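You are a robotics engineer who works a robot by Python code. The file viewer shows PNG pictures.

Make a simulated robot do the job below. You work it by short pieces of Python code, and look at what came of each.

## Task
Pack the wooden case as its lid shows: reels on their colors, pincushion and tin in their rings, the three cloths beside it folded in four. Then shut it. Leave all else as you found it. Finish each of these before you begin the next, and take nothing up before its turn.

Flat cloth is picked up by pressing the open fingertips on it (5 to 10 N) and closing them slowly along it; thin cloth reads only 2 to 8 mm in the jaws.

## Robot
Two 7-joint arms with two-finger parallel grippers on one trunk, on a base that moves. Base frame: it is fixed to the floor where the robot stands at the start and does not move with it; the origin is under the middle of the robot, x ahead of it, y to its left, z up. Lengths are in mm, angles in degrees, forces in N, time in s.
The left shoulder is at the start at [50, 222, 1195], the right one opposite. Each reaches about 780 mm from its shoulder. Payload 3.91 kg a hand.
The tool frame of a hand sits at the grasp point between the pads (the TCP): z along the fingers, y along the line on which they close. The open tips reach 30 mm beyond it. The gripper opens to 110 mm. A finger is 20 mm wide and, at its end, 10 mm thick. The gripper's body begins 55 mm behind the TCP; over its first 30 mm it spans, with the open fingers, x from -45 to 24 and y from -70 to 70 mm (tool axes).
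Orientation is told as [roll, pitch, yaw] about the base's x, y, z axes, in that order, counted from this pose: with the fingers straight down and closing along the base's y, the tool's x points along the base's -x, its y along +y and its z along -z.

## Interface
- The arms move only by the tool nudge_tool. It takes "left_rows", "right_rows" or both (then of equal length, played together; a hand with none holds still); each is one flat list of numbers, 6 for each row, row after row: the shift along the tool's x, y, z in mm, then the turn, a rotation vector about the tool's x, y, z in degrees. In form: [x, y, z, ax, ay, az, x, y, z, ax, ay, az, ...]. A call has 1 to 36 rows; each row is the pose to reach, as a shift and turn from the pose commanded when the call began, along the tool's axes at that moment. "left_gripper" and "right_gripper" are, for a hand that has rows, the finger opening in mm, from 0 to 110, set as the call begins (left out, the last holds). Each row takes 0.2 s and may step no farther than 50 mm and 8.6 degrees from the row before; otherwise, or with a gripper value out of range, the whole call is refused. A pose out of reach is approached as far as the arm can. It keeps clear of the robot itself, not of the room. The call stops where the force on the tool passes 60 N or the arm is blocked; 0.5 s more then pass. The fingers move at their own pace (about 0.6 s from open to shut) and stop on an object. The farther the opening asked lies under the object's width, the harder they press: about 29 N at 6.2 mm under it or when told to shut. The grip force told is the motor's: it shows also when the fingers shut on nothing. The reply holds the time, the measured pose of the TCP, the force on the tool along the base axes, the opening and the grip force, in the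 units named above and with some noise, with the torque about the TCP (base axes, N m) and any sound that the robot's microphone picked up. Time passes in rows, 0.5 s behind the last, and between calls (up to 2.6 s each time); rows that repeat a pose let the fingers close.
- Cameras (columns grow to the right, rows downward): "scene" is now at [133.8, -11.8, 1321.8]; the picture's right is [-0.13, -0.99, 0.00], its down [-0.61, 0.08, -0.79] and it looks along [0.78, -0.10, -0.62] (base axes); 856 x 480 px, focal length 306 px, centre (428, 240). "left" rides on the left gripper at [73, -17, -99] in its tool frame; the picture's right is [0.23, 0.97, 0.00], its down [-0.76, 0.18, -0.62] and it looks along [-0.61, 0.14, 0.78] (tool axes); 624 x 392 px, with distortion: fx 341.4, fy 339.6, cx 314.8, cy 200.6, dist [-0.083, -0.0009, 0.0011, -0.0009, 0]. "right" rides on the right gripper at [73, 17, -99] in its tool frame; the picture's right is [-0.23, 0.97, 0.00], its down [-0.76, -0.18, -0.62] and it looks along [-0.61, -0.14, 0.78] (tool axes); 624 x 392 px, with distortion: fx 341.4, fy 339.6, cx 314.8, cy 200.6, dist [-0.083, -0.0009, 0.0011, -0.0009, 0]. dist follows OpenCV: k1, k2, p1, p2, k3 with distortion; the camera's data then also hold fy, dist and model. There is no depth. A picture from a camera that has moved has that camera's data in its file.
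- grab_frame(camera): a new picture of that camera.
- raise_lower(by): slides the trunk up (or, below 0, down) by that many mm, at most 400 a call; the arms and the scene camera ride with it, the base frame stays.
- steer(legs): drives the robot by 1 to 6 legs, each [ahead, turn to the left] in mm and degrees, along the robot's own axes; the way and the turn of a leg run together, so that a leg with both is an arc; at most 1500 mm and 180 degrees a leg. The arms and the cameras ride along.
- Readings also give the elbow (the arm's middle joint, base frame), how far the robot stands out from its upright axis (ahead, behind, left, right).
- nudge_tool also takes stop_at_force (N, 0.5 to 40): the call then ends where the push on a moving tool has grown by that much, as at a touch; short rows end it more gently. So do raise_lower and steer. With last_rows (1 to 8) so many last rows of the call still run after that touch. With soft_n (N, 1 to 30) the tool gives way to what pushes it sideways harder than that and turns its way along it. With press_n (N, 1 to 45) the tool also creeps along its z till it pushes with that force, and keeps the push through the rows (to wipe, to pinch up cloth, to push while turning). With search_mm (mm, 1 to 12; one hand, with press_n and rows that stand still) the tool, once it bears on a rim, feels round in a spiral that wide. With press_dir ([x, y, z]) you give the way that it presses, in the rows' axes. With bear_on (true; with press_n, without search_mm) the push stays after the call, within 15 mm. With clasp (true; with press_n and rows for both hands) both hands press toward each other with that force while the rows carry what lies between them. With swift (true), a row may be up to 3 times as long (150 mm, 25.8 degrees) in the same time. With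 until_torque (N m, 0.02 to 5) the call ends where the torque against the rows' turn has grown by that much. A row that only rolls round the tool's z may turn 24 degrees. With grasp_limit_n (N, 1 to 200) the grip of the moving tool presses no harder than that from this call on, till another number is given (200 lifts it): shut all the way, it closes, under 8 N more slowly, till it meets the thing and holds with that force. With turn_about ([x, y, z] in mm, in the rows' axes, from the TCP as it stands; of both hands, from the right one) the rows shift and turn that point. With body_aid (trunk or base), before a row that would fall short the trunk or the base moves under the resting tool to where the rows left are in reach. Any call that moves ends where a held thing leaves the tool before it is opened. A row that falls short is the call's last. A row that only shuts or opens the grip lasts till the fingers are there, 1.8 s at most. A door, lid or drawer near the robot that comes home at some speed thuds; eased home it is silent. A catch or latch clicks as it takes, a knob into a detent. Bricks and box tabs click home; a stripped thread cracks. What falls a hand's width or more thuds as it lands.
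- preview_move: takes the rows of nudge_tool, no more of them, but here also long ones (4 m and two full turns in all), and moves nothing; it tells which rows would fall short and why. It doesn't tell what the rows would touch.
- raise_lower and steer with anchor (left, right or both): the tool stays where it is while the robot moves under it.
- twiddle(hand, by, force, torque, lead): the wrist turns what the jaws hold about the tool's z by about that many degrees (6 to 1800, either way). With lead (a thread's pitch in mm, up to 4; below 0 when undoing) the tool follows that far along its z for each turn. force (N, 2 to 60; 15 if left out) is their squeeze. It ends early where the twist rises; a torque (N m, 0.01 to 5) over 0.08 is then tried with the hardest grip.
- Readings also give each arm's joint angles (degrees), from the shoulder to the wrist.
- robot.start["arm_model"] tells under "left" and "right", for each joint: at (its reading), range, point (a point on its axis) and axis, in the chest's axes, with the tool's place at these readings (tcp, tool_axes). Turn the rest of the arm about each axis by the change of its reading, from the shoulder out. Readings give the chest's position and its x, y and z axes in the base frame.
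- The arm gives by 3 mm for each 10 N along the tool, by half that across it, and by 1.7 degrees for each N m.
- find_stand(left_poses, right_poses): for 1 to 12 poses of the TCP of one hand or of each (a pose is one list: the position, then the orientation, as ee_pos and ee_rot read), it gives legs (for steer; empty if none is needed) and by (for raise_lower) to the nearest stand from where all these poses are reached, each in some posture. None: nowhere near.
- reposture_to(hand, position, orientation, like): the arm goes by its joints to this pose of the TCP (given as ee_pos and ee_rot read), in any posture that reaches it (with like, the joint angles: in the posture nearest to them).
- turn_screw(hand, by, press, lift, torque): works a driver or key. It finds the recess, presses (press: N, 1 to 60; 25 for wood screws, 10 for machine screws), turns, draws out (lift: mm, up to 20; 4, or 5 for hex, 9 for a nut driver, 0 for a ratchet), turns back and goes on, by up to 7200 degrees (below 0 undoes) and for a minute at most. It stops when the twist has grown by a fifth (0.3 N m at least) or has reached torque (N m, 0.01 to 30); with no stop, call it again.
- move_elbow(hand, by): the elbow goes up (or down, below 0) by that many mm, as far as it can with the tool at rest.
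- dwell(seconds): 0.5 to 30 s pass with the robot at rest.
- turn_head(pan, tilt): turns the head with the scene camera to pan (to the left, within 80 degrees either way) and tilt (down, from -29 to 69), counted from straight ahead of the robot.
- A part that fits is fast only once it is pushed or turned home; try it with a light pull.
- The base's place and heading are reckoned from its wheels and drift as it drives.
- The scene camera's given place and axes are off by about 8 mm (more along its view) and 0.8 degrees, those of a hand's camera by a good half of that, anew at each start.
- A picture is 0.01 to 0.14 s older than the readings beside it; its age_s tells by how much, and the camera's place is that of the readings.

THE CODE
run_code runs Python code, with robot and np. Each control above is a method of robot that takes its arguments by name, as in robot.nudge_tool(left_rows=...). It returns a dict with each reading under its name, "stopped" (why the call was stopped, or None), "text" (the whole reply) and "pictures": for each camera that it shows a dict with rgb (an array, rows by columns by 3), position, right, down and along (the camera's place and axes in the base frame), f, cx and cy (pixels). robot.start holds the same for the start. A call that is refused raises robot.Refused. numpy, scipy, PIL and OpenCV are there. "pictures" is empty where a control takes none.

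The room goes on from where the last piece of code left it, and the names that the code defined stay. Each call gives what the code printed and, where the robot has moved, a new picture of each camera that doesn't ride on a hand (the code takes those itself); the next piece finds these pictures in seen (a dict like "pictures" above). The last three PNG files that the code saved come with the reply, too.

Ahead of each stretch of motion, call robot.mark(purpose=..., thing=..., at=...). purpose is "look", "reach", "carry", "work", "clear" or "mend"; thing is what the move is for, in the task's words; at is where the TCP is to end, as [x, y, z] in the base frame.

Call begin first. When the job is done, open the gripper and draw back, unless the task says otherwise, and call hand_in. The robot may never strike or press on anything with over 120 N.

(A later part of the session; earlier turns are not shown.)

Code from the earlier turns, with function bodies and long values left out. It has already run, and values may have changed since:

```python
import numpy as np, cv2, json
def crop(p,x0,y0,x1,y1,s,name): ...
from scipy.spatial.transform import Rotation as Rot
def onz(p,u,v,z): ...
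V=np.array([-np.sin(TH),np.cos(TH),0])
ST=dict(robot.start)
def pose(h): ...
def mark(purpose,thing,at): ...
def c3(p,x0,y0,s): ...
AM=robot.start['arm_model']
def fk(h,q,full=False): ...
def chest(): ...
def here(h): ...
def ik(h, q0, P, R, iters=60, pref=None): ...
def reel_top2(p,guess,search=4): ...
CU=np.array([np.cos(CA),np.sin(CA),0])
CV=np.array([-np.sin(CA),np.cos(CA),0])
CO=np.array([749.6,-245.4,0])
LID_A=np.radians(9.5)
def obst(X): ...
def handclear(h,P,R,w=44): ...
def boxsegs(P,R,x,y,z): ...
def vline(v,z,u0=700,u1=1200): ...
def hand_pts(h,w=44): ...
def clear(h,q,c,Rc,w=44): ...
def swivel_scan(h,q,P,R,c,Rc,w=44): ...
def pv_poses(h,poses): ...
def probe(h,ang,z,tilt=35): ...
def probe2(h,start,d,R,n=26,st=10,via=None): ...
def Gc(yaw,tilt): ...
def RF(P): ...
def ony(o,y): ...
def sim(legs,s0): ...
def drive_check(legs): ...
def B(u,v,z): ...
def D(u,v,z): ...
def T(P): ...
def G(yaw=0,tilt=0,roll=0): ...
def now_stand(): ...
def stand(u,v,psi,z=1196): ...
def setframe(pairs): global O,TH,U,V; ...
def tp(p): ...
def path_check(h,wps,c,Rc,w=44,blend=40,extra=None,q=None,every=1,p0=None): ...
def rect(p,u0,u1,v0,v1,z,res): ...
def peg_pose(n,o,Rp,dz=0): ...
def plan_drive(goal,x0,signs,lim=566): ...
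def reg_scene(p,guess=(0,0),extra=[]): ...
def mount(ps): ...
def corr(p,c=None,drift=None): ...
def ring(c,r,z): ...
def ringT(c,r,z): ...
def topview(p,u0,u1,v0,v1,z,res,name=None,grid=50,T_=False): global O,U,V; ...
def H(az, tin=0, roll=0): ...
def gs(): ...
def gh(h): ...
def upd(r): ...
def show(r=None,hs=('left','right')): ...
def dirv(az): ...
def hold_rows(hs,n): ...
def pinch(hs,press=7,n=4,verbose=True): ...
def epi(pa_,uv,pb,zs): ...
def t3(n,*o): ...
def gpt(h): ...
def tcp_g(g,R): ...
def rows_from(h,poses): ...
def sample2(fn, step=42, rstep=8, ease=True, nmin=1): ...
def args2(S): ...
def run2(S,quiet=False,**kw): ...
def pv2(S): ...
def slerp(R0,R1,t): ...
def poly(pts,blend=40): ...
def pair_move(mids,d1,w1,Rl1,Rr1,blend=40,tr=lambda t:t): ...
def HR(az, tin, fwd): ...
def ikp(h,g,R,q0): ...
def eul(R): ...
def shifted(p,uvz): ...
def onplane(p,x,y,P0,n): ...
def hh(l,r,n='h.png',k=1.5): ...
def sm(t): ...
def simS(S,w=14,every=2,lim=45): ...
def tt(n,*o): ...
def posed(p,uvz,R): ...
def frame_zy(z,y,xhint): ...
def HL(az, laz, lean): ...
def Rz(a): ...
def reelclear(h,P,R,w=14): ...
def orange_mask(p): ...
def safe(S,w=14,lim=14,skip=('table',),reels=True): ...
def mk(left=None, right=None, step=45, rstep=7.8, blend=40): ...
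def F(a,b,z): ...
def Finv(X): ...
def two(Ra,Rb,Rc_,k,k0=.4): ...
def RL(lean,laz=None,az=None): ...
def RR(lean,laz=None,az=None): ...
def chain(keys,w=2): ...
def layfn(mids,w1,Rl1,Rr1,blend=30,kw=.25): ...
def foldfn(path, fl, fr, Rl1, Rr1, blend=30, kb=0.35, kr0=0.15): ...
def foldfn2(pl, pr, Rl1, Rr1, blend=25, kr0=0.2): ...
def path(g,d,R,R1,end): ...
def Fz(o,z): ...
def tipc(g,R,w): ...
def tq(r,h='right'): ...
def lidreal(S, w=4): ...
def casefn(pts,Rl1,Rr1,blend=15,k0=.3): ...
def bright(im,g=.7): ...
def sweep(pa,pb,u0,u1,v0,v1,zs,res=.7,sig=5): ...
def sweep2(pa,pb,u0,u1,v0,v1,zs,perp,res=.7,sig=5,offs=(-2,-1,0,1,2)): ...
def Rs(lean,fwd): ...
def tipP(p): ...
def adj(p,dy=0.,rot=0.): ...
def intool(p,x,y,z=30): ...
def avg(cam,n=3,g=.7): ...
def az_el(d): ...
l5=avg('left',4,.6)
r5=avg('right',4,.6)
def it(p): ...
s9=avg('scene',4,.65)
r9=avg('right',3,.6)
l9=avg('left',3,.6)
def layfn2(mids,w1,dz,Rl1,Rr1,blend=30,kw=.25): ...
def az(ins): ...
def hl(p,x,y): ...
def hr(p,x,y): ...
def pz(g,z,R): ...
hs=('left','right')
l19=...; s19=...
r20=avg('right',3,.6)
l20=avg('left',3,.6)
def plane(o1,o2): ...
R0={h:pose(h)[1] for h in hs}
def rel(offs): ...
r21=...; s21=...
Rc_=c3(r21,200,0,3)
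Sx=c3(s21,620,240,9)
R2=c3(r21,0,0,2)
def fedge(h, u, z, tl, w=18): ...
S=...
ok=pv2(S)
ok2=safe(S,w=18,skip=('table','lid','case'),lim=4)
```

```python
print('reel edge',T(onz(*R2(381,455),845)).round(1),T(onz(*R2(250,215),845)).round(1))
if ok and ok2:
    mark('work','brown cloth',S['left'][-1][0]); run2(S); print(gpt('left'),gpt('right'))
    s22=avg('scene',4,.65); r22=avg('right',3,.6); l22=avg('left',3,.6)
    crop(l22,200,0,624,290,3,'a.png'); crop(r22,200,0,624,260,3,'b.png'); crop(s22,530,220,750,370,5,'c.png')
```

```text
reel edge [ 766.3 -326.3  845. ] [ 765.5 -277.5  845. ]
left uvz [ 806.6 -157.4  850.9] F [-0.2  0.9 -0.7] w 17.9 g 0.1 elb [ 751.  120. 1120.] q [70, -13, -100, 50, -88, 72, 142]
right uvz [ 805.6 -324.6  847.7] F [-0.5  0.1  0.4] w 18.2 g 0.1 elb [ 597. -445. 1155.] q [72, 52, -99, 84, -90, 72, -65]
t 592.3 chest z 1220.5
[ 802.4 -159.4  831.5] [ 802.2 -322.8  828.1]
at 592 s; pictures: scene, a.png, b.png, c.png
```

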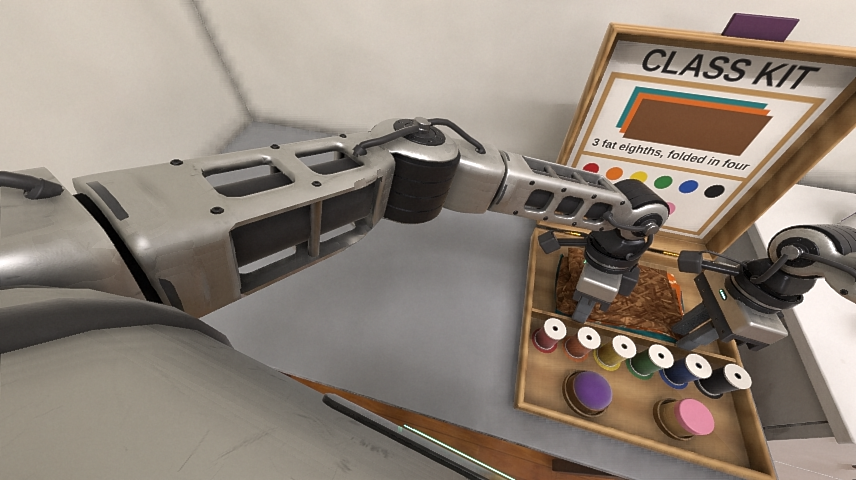

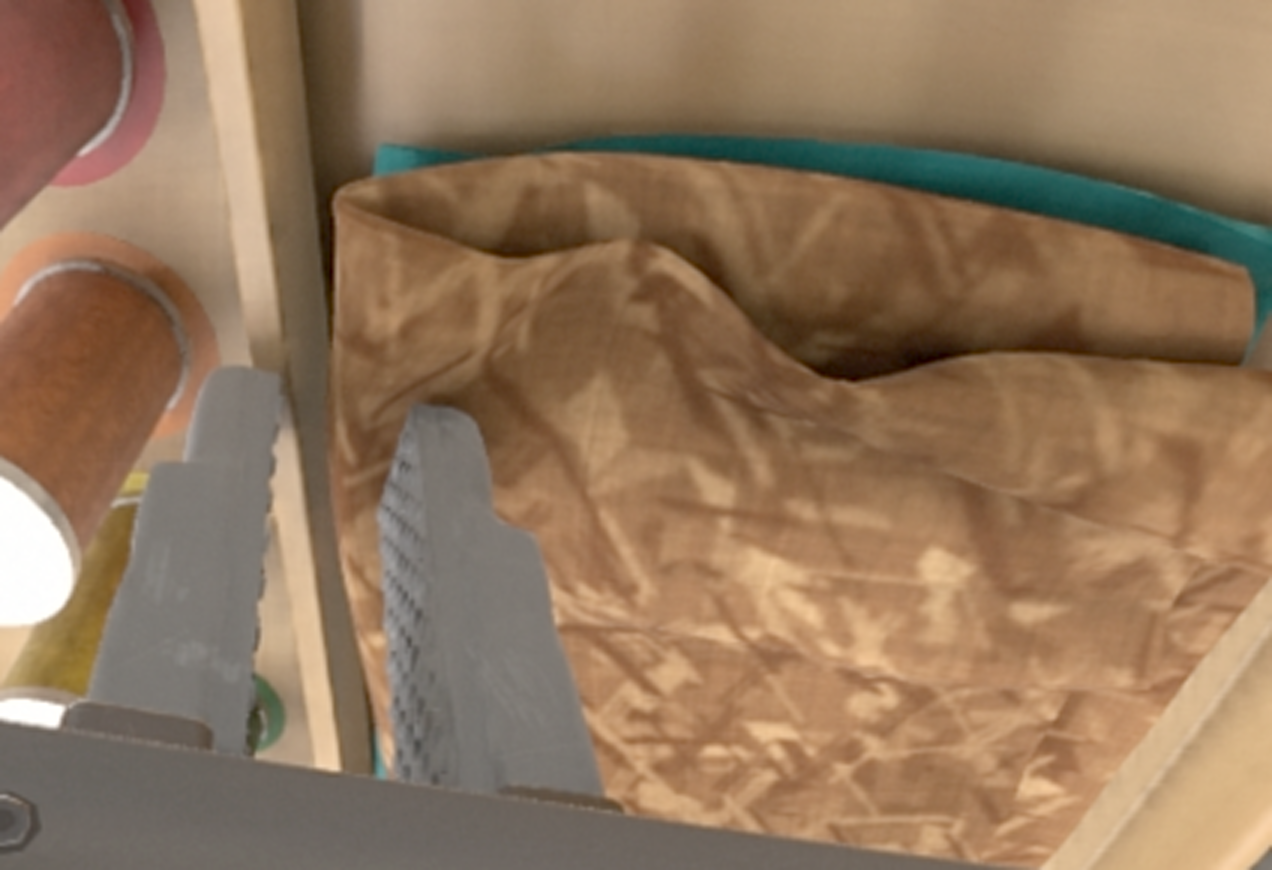

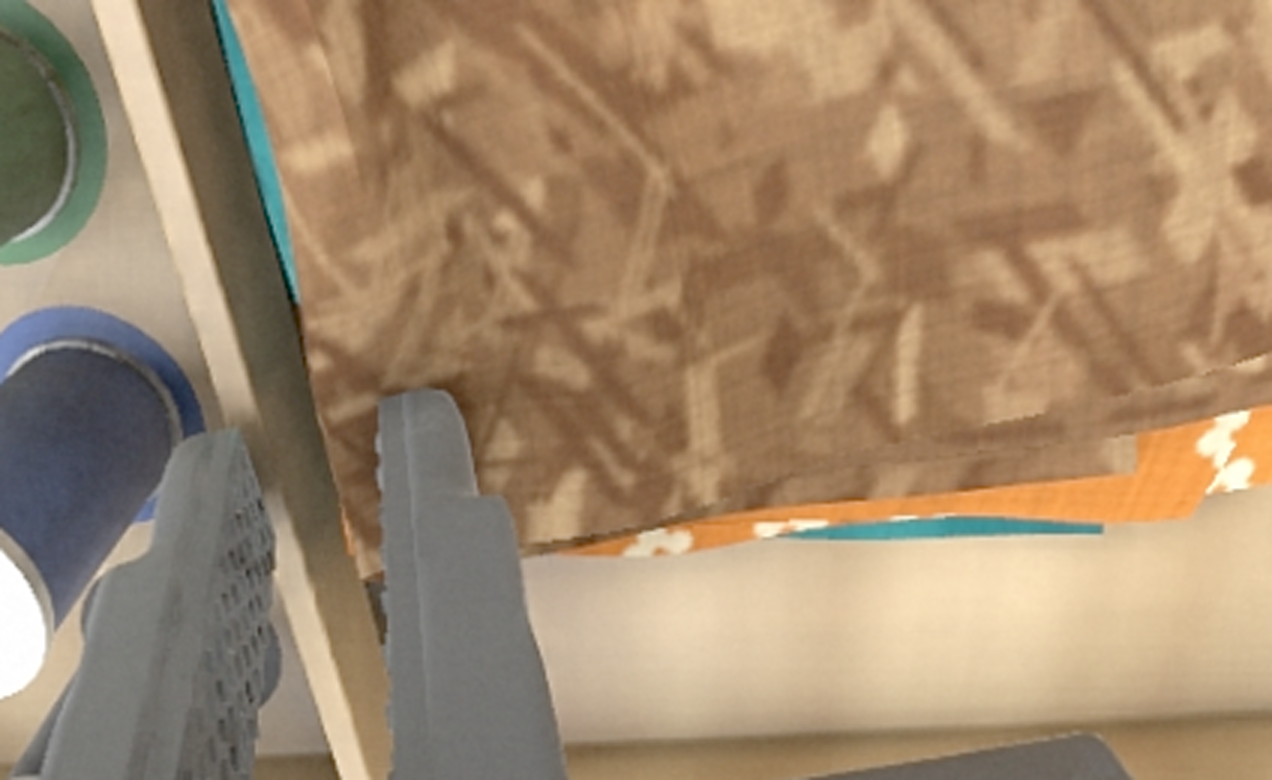

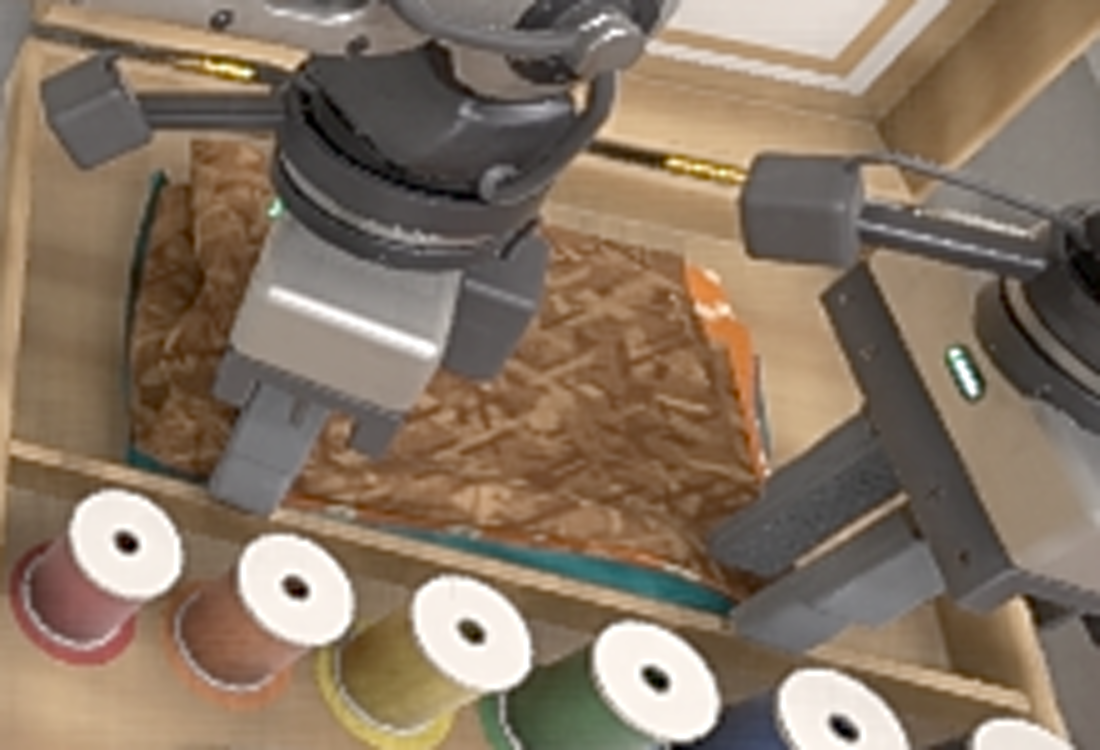

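```python
s22=avg('scene',6,.7)
crop(s22,590,0,856,110,4.5,'a.png'); crop(l9,330,130,460,230,8,'b.png'); crop(l5,520,150,624,320,6,'c.png')
print(LID_A,np.degrees(LID_A),CU,CV,CO)
```

```text
0.16580627893946132 9.5 [1. 0. 0.] [-0.  1.  0.] [ 749.6 -245.4    0. ]
at 592 s; pictures: a.png, b.png, c.png
```

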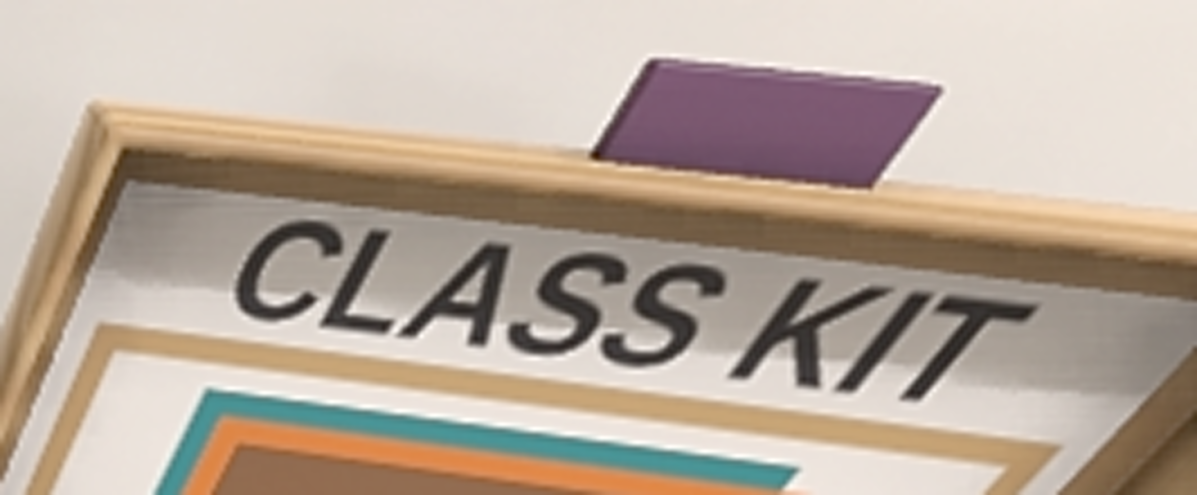

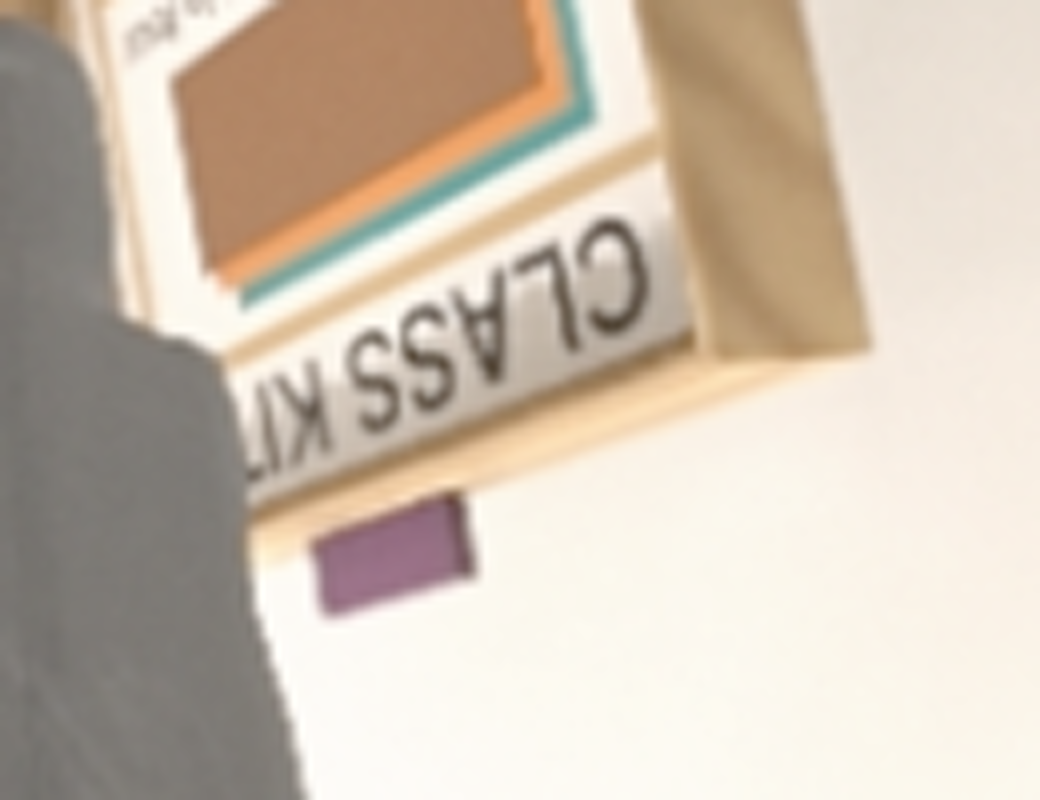

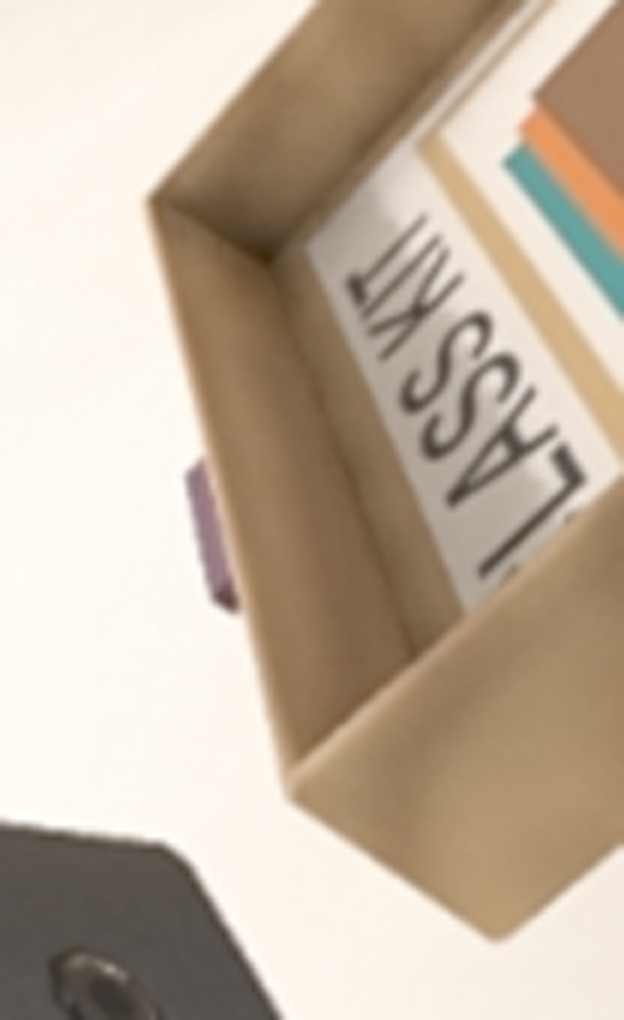

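```python
A=c3(s22,590,0,4.5); Bq=c3(l9,330,130,8); Cq=c3(l5,520,150,6)
tb={}
tb['TL']=tt('tab top-left front',A(657,66),Bq(458,578),Cq(213,603))
tb['TR']=tt('tab top-right front',A(941,89),Bq(327,616),Cq(184,472))
tb['BL']=tt('tab root-left front',A(600,158),Bq(443,494))
tb['BR']=tt('tab root-right front',A(873,188),Bq(310,540))
tb['TLb']=tt('tab top-left back',A(648,58),Bq(479,575),Cq(232,613))
tb['BLb']=tt('tab root-left back',A(588,155),Bq(463,490))
tb['LF']=tt('lid top-left front',A(103,118),Bq(712,366),Cq(288,793))
tb['LB']=tt('lid top-left back',A(95,101),Bq(874,349),Cq(500,943))
print([ (k,v.round(1)) for k,v in tb.items()])
print(robot.start['arm_model']['right'].keys() if isinstance(robot.start['arm_model']['right'],dict) else robot.start['arm_model']['right'])
```

```text
tab top-left front [1063.8 -207.8 1183.5] [1.4, 1.0, 2.0]
tab top-right front [1062.7 -274.5 1183.3] [0.5, 0.7, 0.5]
tab root-left front [1058.8 -207.7 1162. ] [0.5, 0.5]
tab root-right front [1059.7 -276.7 1161.1] [0.3, 0.3]
tab top-left back [1068.8 -207.1 1182.8] [0.5, 0.4, 0.8]
tab root-left back [1064.2 -206.9 1160.7] [0.5, 0.5]
lid top-left front [1039.6  -72.1 1163.9] [1.4, 1.6, 1.4]
lid top-left back [1083.3  -75.6 1155.6] [0.8, 0.4, 1.1]
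[('TL', array([1063.8, -207.8, 1183.5])), ('TR', array([1062.7, -274.5, 1183.3])), ('BL', array([1058.8, -207.7, 1162. ])), ('BR', array([1059.7, -276.7, 1161.1])), ('TLb', array([1068.8, -207.1, 1182.8])), ('BLb', array([1064.2, -206.9, 1160.7])), ('LF', array([1039.6,  -72.1, 1163.9])), ('LB', array([1083.3,  -75.6, 1155.6]))]
dict_keys(['at', 'range', 'point', 'axis', 'slides', 'tcp', 'tool_axes'])
at 592 s; pictures: none, as the robot has not moved
```

```python
crop(s19,550,215,710,275,7,'a.png'); crop(r20,560,50,624,180,7,'b.png'); crop(l20,560,10,624,130,7,'c.png')
```

```text
at 592 s; pictures: a.png, b.png, c.png
```

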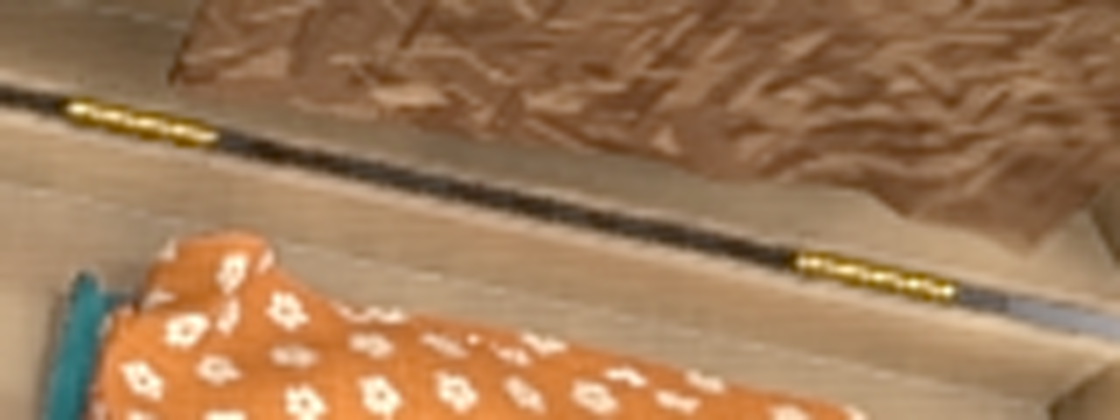

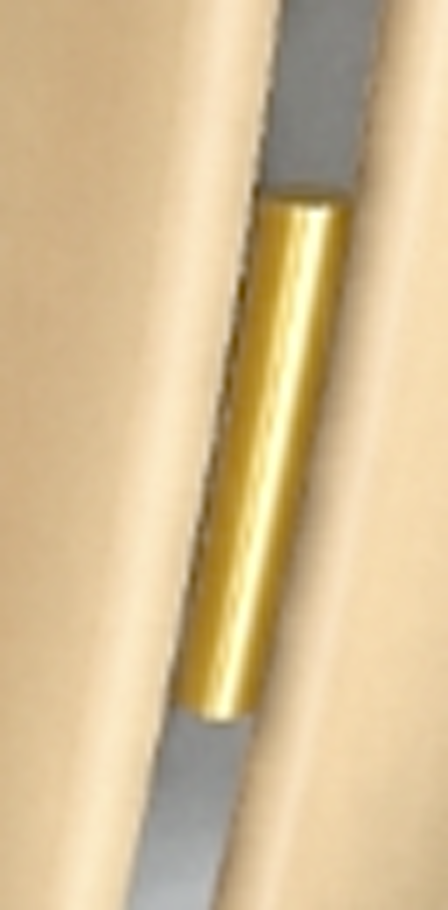

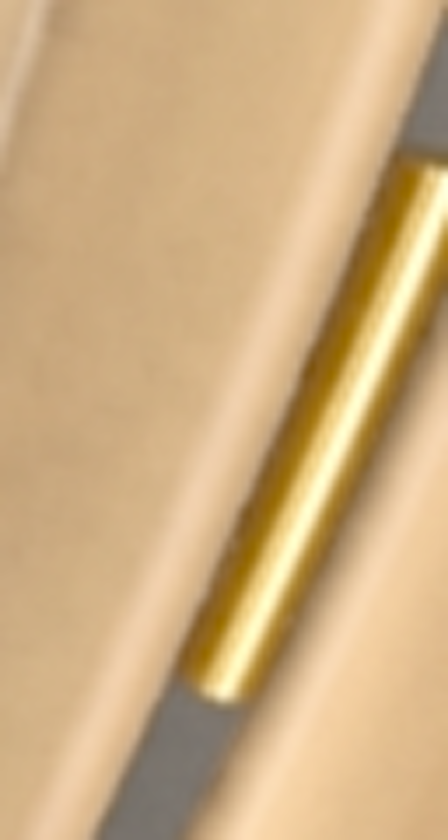

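```python
A=c3(s19,550,215,7); Bq=c3(r20,560,50,7); Cq=c3(l20,560,10,7)
h1=tt('L hinge left end',A(66,109),Cq(433,162)); h2=tt('L hinge right end',A(216,136),Cq(217,686))
h3=tt('R hinge left end',A(794,262),Bq(306,200)); h4=tt('R hinge right end',A(955,293),Bq(215,706))
Hs=np.array([h1,h2,h3,h4]); HC=Hs.mean(0); ax=(h1+h2-h3-h4); ax[2]=0; ax/=np.linalg.norm(ax); print(HC,np.degrees(np.arctan2(-ax[0],ax[1])))
Sx=c3(s9,0,0,1)
print('case front-left top',T(onz(s9,515.5,404,818)).round(1))
am=robot.start['arm_model']['right']; print(am['range'])
print(ST['chest position'],T(np.array(ST['chest position'])))
for k in ST:
    if 'stand' in k: print(k,ST[k])
```

```text
L hinge left end [ 990.2 -127.2  807.2] [1.5, 1.5]
L hinge right end [ 989.6 -169.6  808.9] [1.0, 1.0]
R hinge left end [ 984.3 -326.8  812.8] [0.1, 0.1]
R hinge right end [ 985.3 -369.1  812.1] [0.5, 0.5]
[ 987.4 -248.2  810.3] -1.4696644662424765
case front-left top [631.3 -67.9 818. ]
[[-66.0, 170.0], [-23.0, 147.0], [-147.0, 147.0], [2.0, 144.0], [-164.0, 164.0], [-115.0, 115.0], [-172.0, 172.0]]
[422.9, -84.6, 1220.5] [ 419.8   28.1 1220.5]
stands out [520.0, 290.0, 290.0, 510.0]
at 592 s; pictures: none, as the robot has not moved
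```

```python
crop(r5,110,180,250,260,8,'a.png'); crop(r9,405,165,455,225,10,'b.png'); crop(l19,235,0,290,60,10,'c.png')
```

```text
at 592 s; pictures: a.png, b.png, c.png
```

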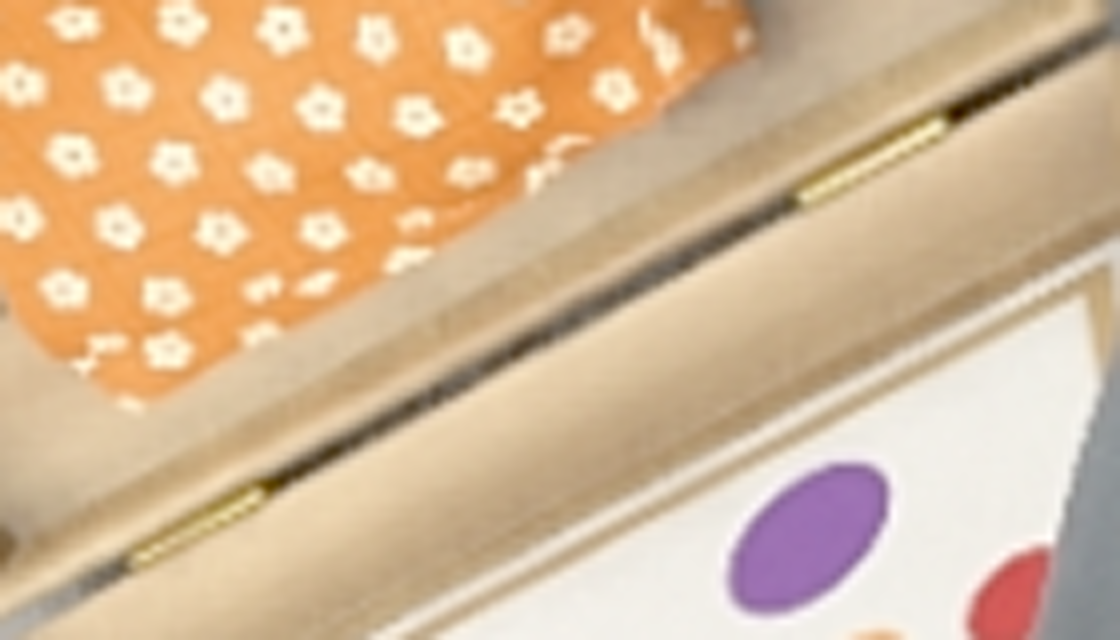

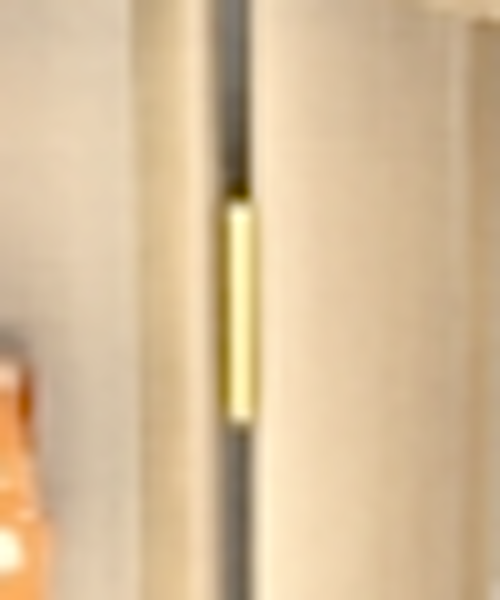

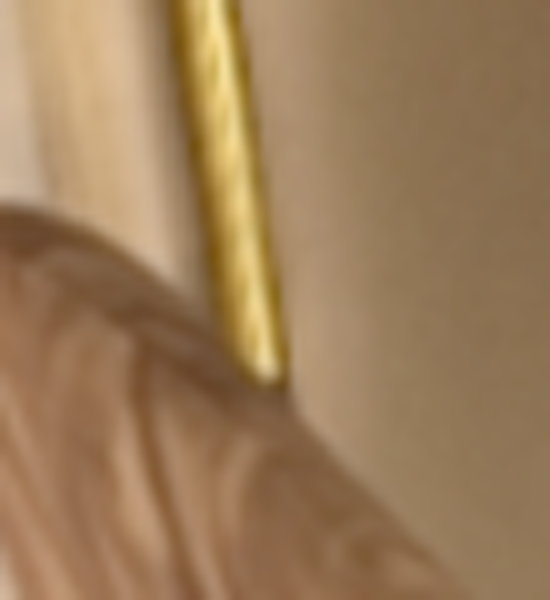

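```python
D5=c3(r5,110,180,8); D9=c3(r9,405,165,10); D19=c3(l19,235,0,10)
h1=tt('LL',A(66,109),Cq(433,162),D5(945,123),D9(238,200)); h2=tt('LR',A(216,136),Cq(217,686),D5(797,199),D9(238,422),D19(260,378))
h3=tt('RL',A(794,262),Bq(306,200),D5(266,491)); h4=tt('RR',A(955,293),Bq(215,706),D5(128,562))
Hs=np.array([h1,h2,h3,h4]); HC=Hs.mean(0); ax=(h1+h2-h3-h4); ax[2]=0; ax/=np.linalg.norm(ax); print(HC,np.degrees(np.arctan2(-ax[0],ax[1])))
```

```text
LL [ 982.1 -122.9  814.5] [1.5, 3.1, 1.1, 2.1]
LR [ 980.  -163.8  817.7] [2.3, 1.8, 1.1, 2.1, 1.4]
RL [ 982.  -324.7  814.5] [0.8, 1.2, 1.9]
RR [ 979.1 -363.8  817.9] [1.3, 0.7, 1.2]
[ 980.8 -243.8  816.2] -0.14098661896119674
at 592 s; pictures: none, as the robot has not moved
```

```python
HC=np.array([980.5,-243,817.]); YW=np.radians(-.4)
EU=np.array([np.cos(YW),np.sin(YW),0]); EV=np.array([-np.sin(YW),np.cos(YW),0]); EZ=np.array([0,0,1.])
def lidax(phi): p=np.radians(phi); return EU*np.sin(p)+EZ*np.cos(p), EU*np.cos(p)-EZ*np.sin(p)
def tabpose(phi,beta,gam=0,back=0,along=None,depth=22.5,vv=-2):
    up,bk=lidax(phi); b=np.radians(beta)
    al=352+6+10*np.sin(b) if along is None else along
    tip=HC+up*al+bk*depth+EV*vv
    up2,bk2=lidax(phi+gam); z=-up2*np.cos(b)+EV*np.sin(b); y=bk2; x=np.cross(y,z)
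    R=np.stack([D(*x),D(*y),D(*z)],1)
    return (B(*tip)-R[:,2]*(30+back),R)
c,Rc=chest()
for beta in(30,45,58):
    q=np.array([110,30,-95,70,-60,60,-60.]); print('beta',beta)
    for phi in(9.7,-10,-30,-50,-70,-90):
        P,R=tabpose(phi,beta); q,e=ik('right',q,Rc.T@(P-c),Rc.T@R,300); cl,el=clear('right',q,c,Rc,14)
        print(phi,T(P).round().tolist(),q.round().astype(int).tolist(),round(e,3),el.round().tolist(),{k:v for k,v in cl.items() if min(v)<50 and k!='lid'})
```

```text
beta 30
9.7 [1068.0, -261.0, 1197.0] [103, 9, -105, 5, -44, 103, -89] 0.396 [725.0, -263.0, 1284.0] {}
-10 [935.0, -260.0, 1204.0] [53, -20, -134, 5, -17, 112, -123] 2.922 [665.0, -111.0, 1044.0] {'case': (16, 30), 'table': (9, 63)}
-30 [805.0, -259.0, 1165.0] [-63, -20, -144, 5, -161, 112, -169] 4.92 [204.0, -54.0, 1110.0] {}
-50 [697.0, -258.0, 1084.0] [-63, -20, -144, 5, -161, 112, -169] 4.356 [204.0, -54.0, 1110.0] {}
-70 [623.0, -258.0, 971.0] [-63, -20, -144, 5, -161, 112, -169] 3.959 [204.0, -54.0, 1110.0] {}
-90 [591.0, -257.0, 840.0] [-63, -20, -144, 5, -161, 112, -169] 3.83 [204.0, -54.0, 1110.0] {}
beta 45
9.7 [1068.0, -267.0, 1194.0] [100, 13, -97, 5, -38, 103, -87] 0.398 [722.0, -284.0, 1270.0] {}
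-10 [935.0, -266.0, 1201.0] [91, -2, -123, 5, -12, 112, -108] 1.11 [739.0, -211.0, 1213.0] {}
-30 [807.0, -265.0, 1163.0] [49, -20, -109, 5, -8, 112, -146] 2.73 [656.0, -106.0, 1036.0] {'case': (10, 17), 'table': (36, 42)}
-50 [699.0, -264.0, 1083.0] [48, -20, -97, 5, -12, 112, -169] 2.587 [655.0, -105.0, 1035.0] {'case': (9, 15), 'table': (32, 38)}
-70 [625.0, -264.0, 970.0] [53, -20, -88, 5, -49, 112, -169] 2.519 [673.0, -107.0, 1057.0] {'case': (42, 48), 'table': (35, 80)}
-90 [594.0, -264.0, 840.0] [77, -20, -76, 5, -76, 112, -169] 2.761 [721.0, -114.0, 1165.0] {}
beta 58
9.7 [1067.0, -271.0, 1190.0] [97, 16, -88, 5, -34, 102, -86] 0.393 [720.0, -298.0, 1254.0] {}
-10 [936.0, -270.0, 1197.0] [93, 6, -112, 5, -10, 112, -107] 0.753 [735.0, -249.0, 1228.0] {}
-30 [809.0, -269.0, 1159.0] [58, -20, -107, 5, -6, 112, -141] 2.438 [684.0, -110.0, 1073.0] {}
-50 [702.0, -268.0, 1080.0] [51, -20, -96, 5, -9, 112, -169] 2.433 [666.0, -107.0, 1048.0] {'case': (27, 33)}
-70 [629.0, -268.0, 969.0] [55, -20, -87, 5, -48, 112, -169] 2.395 [679.0, -108.0, 1066.0] {}
-90 [598.0, -268.0, 840.0] [76, -20, -74, 5, -75, 112, -169] 2.646 [720.0, -114.0, 1159.0] {}
at 592 s; pictures: none, as the robot has not moved
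```

```python
print(robot.start['text'][:1500]); print({k:v for k,v in ST.items() if 'trunk' in k or 'lift' in k})
print(robot.start['arm_model']['right']['slides'])
c,Rc=chest()
p,Rt,pts,ax=fk('right',np.array(ST['right_joint angles']),True); print(T(pts@Rc.T+c).round())
```

```text
time: 0.0
left_ee_pos: [403.7, -11.0, 1156.2]
left_ee_rot: [-0.1, 0.0, 0.1]
left_ft_force: [0.0, 0.0, 0.0]
left_wrist_torque: [0.0, 0.0, 0.0]
left_width: 110.1
left_grasp_force: 0.0
left_joint angles: [117.4, 11.7, -95.3, 87.9, -63.3, 91.5, -104.6]
left_elbow: [313.0, 263.0, 1330.0]
right_ee_pos: [286.8, -366.9, 1128.6]
right_ee_rot: [0.0, -0.2, 0.0]
right_ft_force: [0.0, 0.0, 0.0]
right_wrist_torque: [0.0, 0.0, 0.0]
right_width: 110.1
right_grasp_force: 0.1
right_joint angles: [49.3, 89.2, -21.3, 125.6, -73.4, 112.6, -140.6]
right_elbow: [71.0, -520.0, 1202.0]
trunk travel left (down, up): [-437.0, 45.0]
robot x, y, heading: [1.2, -1.3, -0.1]
stands out: [450.0, 290.0, 320.0, 580.0]
chest position: [-0.0, -0.0, 1195.4]
chest axes: [[1.0, 0.0, 0.0], [0.0, 1.0, 0.0], [0.0, 0.0, 1.0]]
head pan, tilt: [-7.2, 38.0]
{'trunk travel left (down, up)': [-462.0, 21.0]}
[False, False, False, False, False, False, False]
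[[ 449. -135. 1220.]
 [ 441. -199. 1220.]
 [ 483. -275. 1203.]
 [ 597. -444. 1155.]
 [ 680. -424. 1114.]
 [ 839. -342. 1034.]
 [ 829. -337.  980.]]
at 592 s; pictures: none, as the robot has not moved
```

```python
LL=352.; TD=22.5
def tabpose2(phi,beta,gam,w=16,clr=3.5,vv=0,back=0,off=0):
    up,bk=lidax(phi); up2,bk2=lidax(phi+gam); b=np.radians(beta)
    z=-up2*np.cos(b)+EV*np.sin(b); y=bk2; x=np.cross(y,z)
    cs=np.array([sx*10*x+sy*(w/2+10)*y for sx in(1,-1) for sy in(1,-1)]); al=LL+clr-(cs@up).min()
    tip=HC+up*al+bk*TD+EV*vv; ref=HC+up*(LL+16)+bk*TD
    tip=tip+bk*((ref-tip)@y)/(bk@y)+bk*off
    R=np.stack([D(*x),D(*y),D(*z)],1)
    return (B(*tip)-R[:,2]*(30+back),R)
def sched(phi,G0_=-31,G1=15,B1=38):
    gam=np.interp(-phi,[-9.7,25,45,90],[G0_,3,G1,G1-2]); beta=B1*sm((-phi-8)/50)
    return beta,gam
print(sched(9.7))
up,bk=lidax(9.7); P,R=tabpose2(9.7,*sched(9.7)); print('z axis',T(P+R[:,2]*100)-T(P),'x axis',T(P+R[:,0]*100)-T(P))
q=np.array([110,20,-100,40,-60,70,-70.])
for phi in(9.7,0,-10,-20,-30,-40,-50,-60,-70,-80,-90):
    P,R=tabpose2(phi,*sched(phi)); q,e=ik('right',q,Rc.T@(P-c),Rc.T@R,300); cl,el=clear('right',q,c,Rc,14)
    print(phi,np.round(sched(phi)),T(P).round().tolist(),q.round().astype(int).tolist(),round(e,3),el.round().tolist(),{k:v for k,v in cl.items() if min(v)<50 and k!='lid'})
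```

```text
(np.float64(0.0), np.float64(-31.0))
z axis [ 36.3  -0.3 -93.2] x axis [  0.7 100.    0. ]
9.7 [  0. -31.] [1055.0, -244.0, 1200.0] [112, 14, -110, 36, -71, 78, -77] 0.0 [706.0, -287.0, 1324.0] {}
0 [  0. -21.] [994.0, -243.0, 1207.0] [120, 28, -112, 66, -73, 76, -62] 0.0 [660.0, -353.0, 1350.0] {}
-10 [  0. -12.] [931.0, -243.0, 1203.0] [126, 39, -114, 87, -75, 75, -53] 0.002 [617.0, -396.0, 1358.0] {}
-20 [ 6. -2.] [869.0, -245.0, 1188.0] [130, 51, -114, 104, -75, 73, -48] 0.0 [570.0, -439.0, 1342.0] {}
-30 [16.  6.] [807.0, -250.0, 1166.0] [130, 68, -113, 120, -74, 68, -50] 0.001 [508.0, -479.0, 1298.0] {}
-40 [27. 12.] [751.0, -255.0, 1133.0] [128, 87, -114, 132, -73, 62, -60] 0.0 [433.0, -497.0, 1234.0] {}
-50 [35. 15.] [700.0, -258.0, 1089.0] [124, 108, -120, 140, -73, 56, -80] 0.0 [347.0, -477.0, 1171.0] {}
-60 [38. 14.] [658.0, -259.0, 1036.0] [118, 128, -130, 141, -75, 50, -107] 0.09 [265.0, -421.0, 1127.0] {}
-70 [38. 14.] [625.0, -259.0, 976.0] [116, 144, -143, 138, -72, 46, -140] 0.002 [215.0, -356.0, 1104.0] {}
-80 [38. 13.] [602.0, -259.0, 912.0] [117, 144, -144, 127, -58, 45, -169] 0.363 [218.0, -356.0, 1099.0] {}
-90 [38. 13.] [592.0, -259.0, 844.0] [129, 144, -144, 115, -60, 56, -169] 0.723 [247.0, -359.0, 1061.0] {}
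at 592 s; pictures: none, as the robot has not moved
```

```python
lim_=np.array(AM['right']['range']); mid_=lim_.mean(1); hw_=(lim_[:,1]-lim_[:,0])/2
def ikn(h,q0,P,R,steps=6):
    q,e=ik(h,q0,P,R,200)
    for k in range(steps):
        p,Rt,pts,ax=fk(h,q,True); J=np.vstack([np.cross(ax,p-pts).T/200,ax.T]); n=np.linalg.svd(J)[2][-1]
        gq=((q-mid_)/hw_)**5/hw_; s=-np.sign(n@gq)*min(3,abs(n@gq)*1500)
        q2,e2=ik(h,q+n*s,P,R,50)
        if e2<max(e,3e-3)+1e-4: q,e=q2,e2
    return q,e
FL=np.diag([-1.,-1,1])
for flip in(0,1):
  for B1 in(38,50,62):
    q=np.array([112,14,-110,36,-71,78,-77+180*flip]); print('flip',flip,'B1',B1)
    for phi in np.r_[9.7,np.arange(5,-91,-5)]:
        P,R=tabpose2(phi,*sched(phi,B1=B1)); R=R@FL if flip else R
        q,e=ikn('right',q,Rc.T@(P-c),Rc.T@R,3)
        if phi in(9.7,-30,-50,-60,-70,-80,-90):
            cl,el=clear('right',q,c,Rc,14); print('  ',phi,q.round().astype(int).tolist(),round(e,3),el.round().tolist(),{k:v for k,v in cl.items() if min(v)<40 and k!='lid'})
```

```text
flip 0 B1 38
   9.7 [111, 14, -107, 36, -73, 79, -77] 0.0 [707.0, -289.0, 1321.0] {}
   -30.0 [113, 69, -93, 120, -79, 74, -48] 0.0 [518.0, -483.0, 1268.0] {}
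   -50.0 [95, 105, -95, 140, -68, 47, -83] 0.002 [345.0, -481.0, 1214.0] {}
   -60.0 [91, 119, -113, 141, -62, 33, -117] 0.097 [280.0, -450.0, 1211.0] {}
   -70.0 [99, 129, -139, 138, -53, 29, -155] 0.0 [238.0, -414.0, 1177.0] {}
   -80.0 [117, 144, -144, 127, -58, 45, -169] 0.363 [218.0, -356.0, 1099.0] {}
   -90.0 [129, 144, -144, 115, -60, 56, -169] 0.723 [247.0, -359.0, 1061.0] {}
flip 0 B1 50
   9.7 [111, 14, -107, 36, -73, 79, -77] 0.0 [707.0, -289.0, 1321.0] {}
   -30.0 [111, 72, -92, 118, -75, 71, -53] 0.001 [510.0, -486.0, 1261.0] {}
   -50.0 [91, 104, -97, 132, -48, 48, -105] 0.002 [349.0, -483.0, 1217.0] {}
   -60.0 [89, 113, -114, 134, -38, 40, -140] 0.001 [304.0, -464.0, 1214.0] {}
   -70.0 [102, 122, -141, 129, -37, 41, -167] 0.002 [269.0, -438.0, 1174.0] {}
   -80.0 [126, 144, -144, 119, -57, 62, -169] 0.353 [239.0, -358.0, 1070.0] {}
   -90.0 [136, 144, -144, 107, -61, 71, -169] 0.685 [266.0, -362.0, 1042.0] {}
flip 0 B1 62
   9.7 [111, 14, -107, 36, -73, 79, -77] 0.0 [707.0, -289.0, 1321.0] {}
   -30.0 [109, 73, -91, 117, -70, 69, -59] 0.001 [502.0, -489.0, 1254.0] {}
   -50.0 [87, 101, -99, 124, -31, 53, -123] 0.002 [366.0, -488.0, 1219.0] {}
   -60.0 [83, 105, -113, 124, -21, 50, -156] 0.001 [342.0, -480.0, 1220.0] {}
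   -70.0 [112, 116, -144, 120, -30, 54, -169] 0.117 [302.0, -456.0, 1161.0] {}
   -80.0 [136, 144, -144, 111, -58, 78, -169] 0.41 [268.0, -362.0, 1040.0] {}
   -90.0 [144, 144, -144, 100, -64, 86, -169] 0.694 [293.0, -365.0, 1022.0] {}
flip 1 B1 38
   9.7 [111, 14, -107, 36, -73, 79, 103] 0.0 [707.0, -289.0, 1321.0] {}
   -30.0 [114, 69, -95, 120, -78, 74, 131] 0.0 [518.0, -483.0, 1270.0] {}
   -50.0 [96, 105, -96, 140, -68, 47, 97] 0.002 [344.0, -481.0, 1213.0] {}
   -60.0 [91, 119, -113, 141, -62, 33, 63] 0.097 [279.0, -449.0, 1211.0] {}
   -70.0 [97, 128, -139, 138, -50, 27, 23] 0.002 [242.0, -418.0, 1183.0] {}
   -80.0 [63, 98, -139, 125, 48, 39, -88] 0.002 [372.0, -489.0, 1219.0] {}
   -90.0 [41, 75, -133, 106, 61, 66, -106] 0.0 [453.0, -487.0, 1144.0] {'case': (19, 166)}
flip 1 B1 50
   9.7 [111, 14, -107, 36, -73, 79, 103] 0.0 [707.0, -289.0, 1321.0] {}
   -30.0 [112, 72, -93, 118, -74, 71, 127] 0.001 [509.0, -486.0, 1262.0] {}
   -50.0 [92, 104, -98, 132, -48, 48, 76] 0.002 [349.0, -483.0, 1216.0] {}
   -60.0 [86, 113, -112, 134, -36, 40, 39] 0.001 [306.0, -465.0, 1219.0] {}
   -70.0 [88, 115, -133, 129, -21, 36, -1] 0.001 [295.0, -458.0, 1210.0] {}
   -80.0 [68, 96, -138, 117, 27, 44, -65] 0.002 [382.0, -491.0, 1213.0] {}
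   -90.0 [46, 75, -132, 100, 46, 65, -91] 0.0 [458.0, -488.0, 1148.0] {'case': (19, 136), 'table': (23, 939)}
flip 1 B1 62
   9.7 [111, 14, -107, 36, -73, 79, 103] 0.0 [707.0, -289.0, 1321.0] {}
   -30.0 [110, 73, -92, 117, -70, 69, 121] 0.001 [501.0, -489.0, 1256.0] {}
   -50.0 [87, 101, -99, 124, -31, 53, 58] 0.002 [366.0, -488.0, 1219.0] {}
   -60.0 [79, 105, -109, 124, -19, 50, 22] 0.001 [345.0, -481.0, 1225.0] {}
   -70.0 [71, 102, -120, 120, -5, 48, -14] 0.001 [357.0, -485.0, 1226.0] {}
   -80.0 [59, 90, -126, 109, 16, 54, -52] 0.002 [410.0, -495.0, 1202.0] {}
   -90.0 [38, 75, -118, 93, 28, 66, -75] 0.002 [454.0, -486.0, 1141.0] {'case': (1, 100), 'table': (8, 939)}
at 592 s; pictures: none, as the robot has not moved
```

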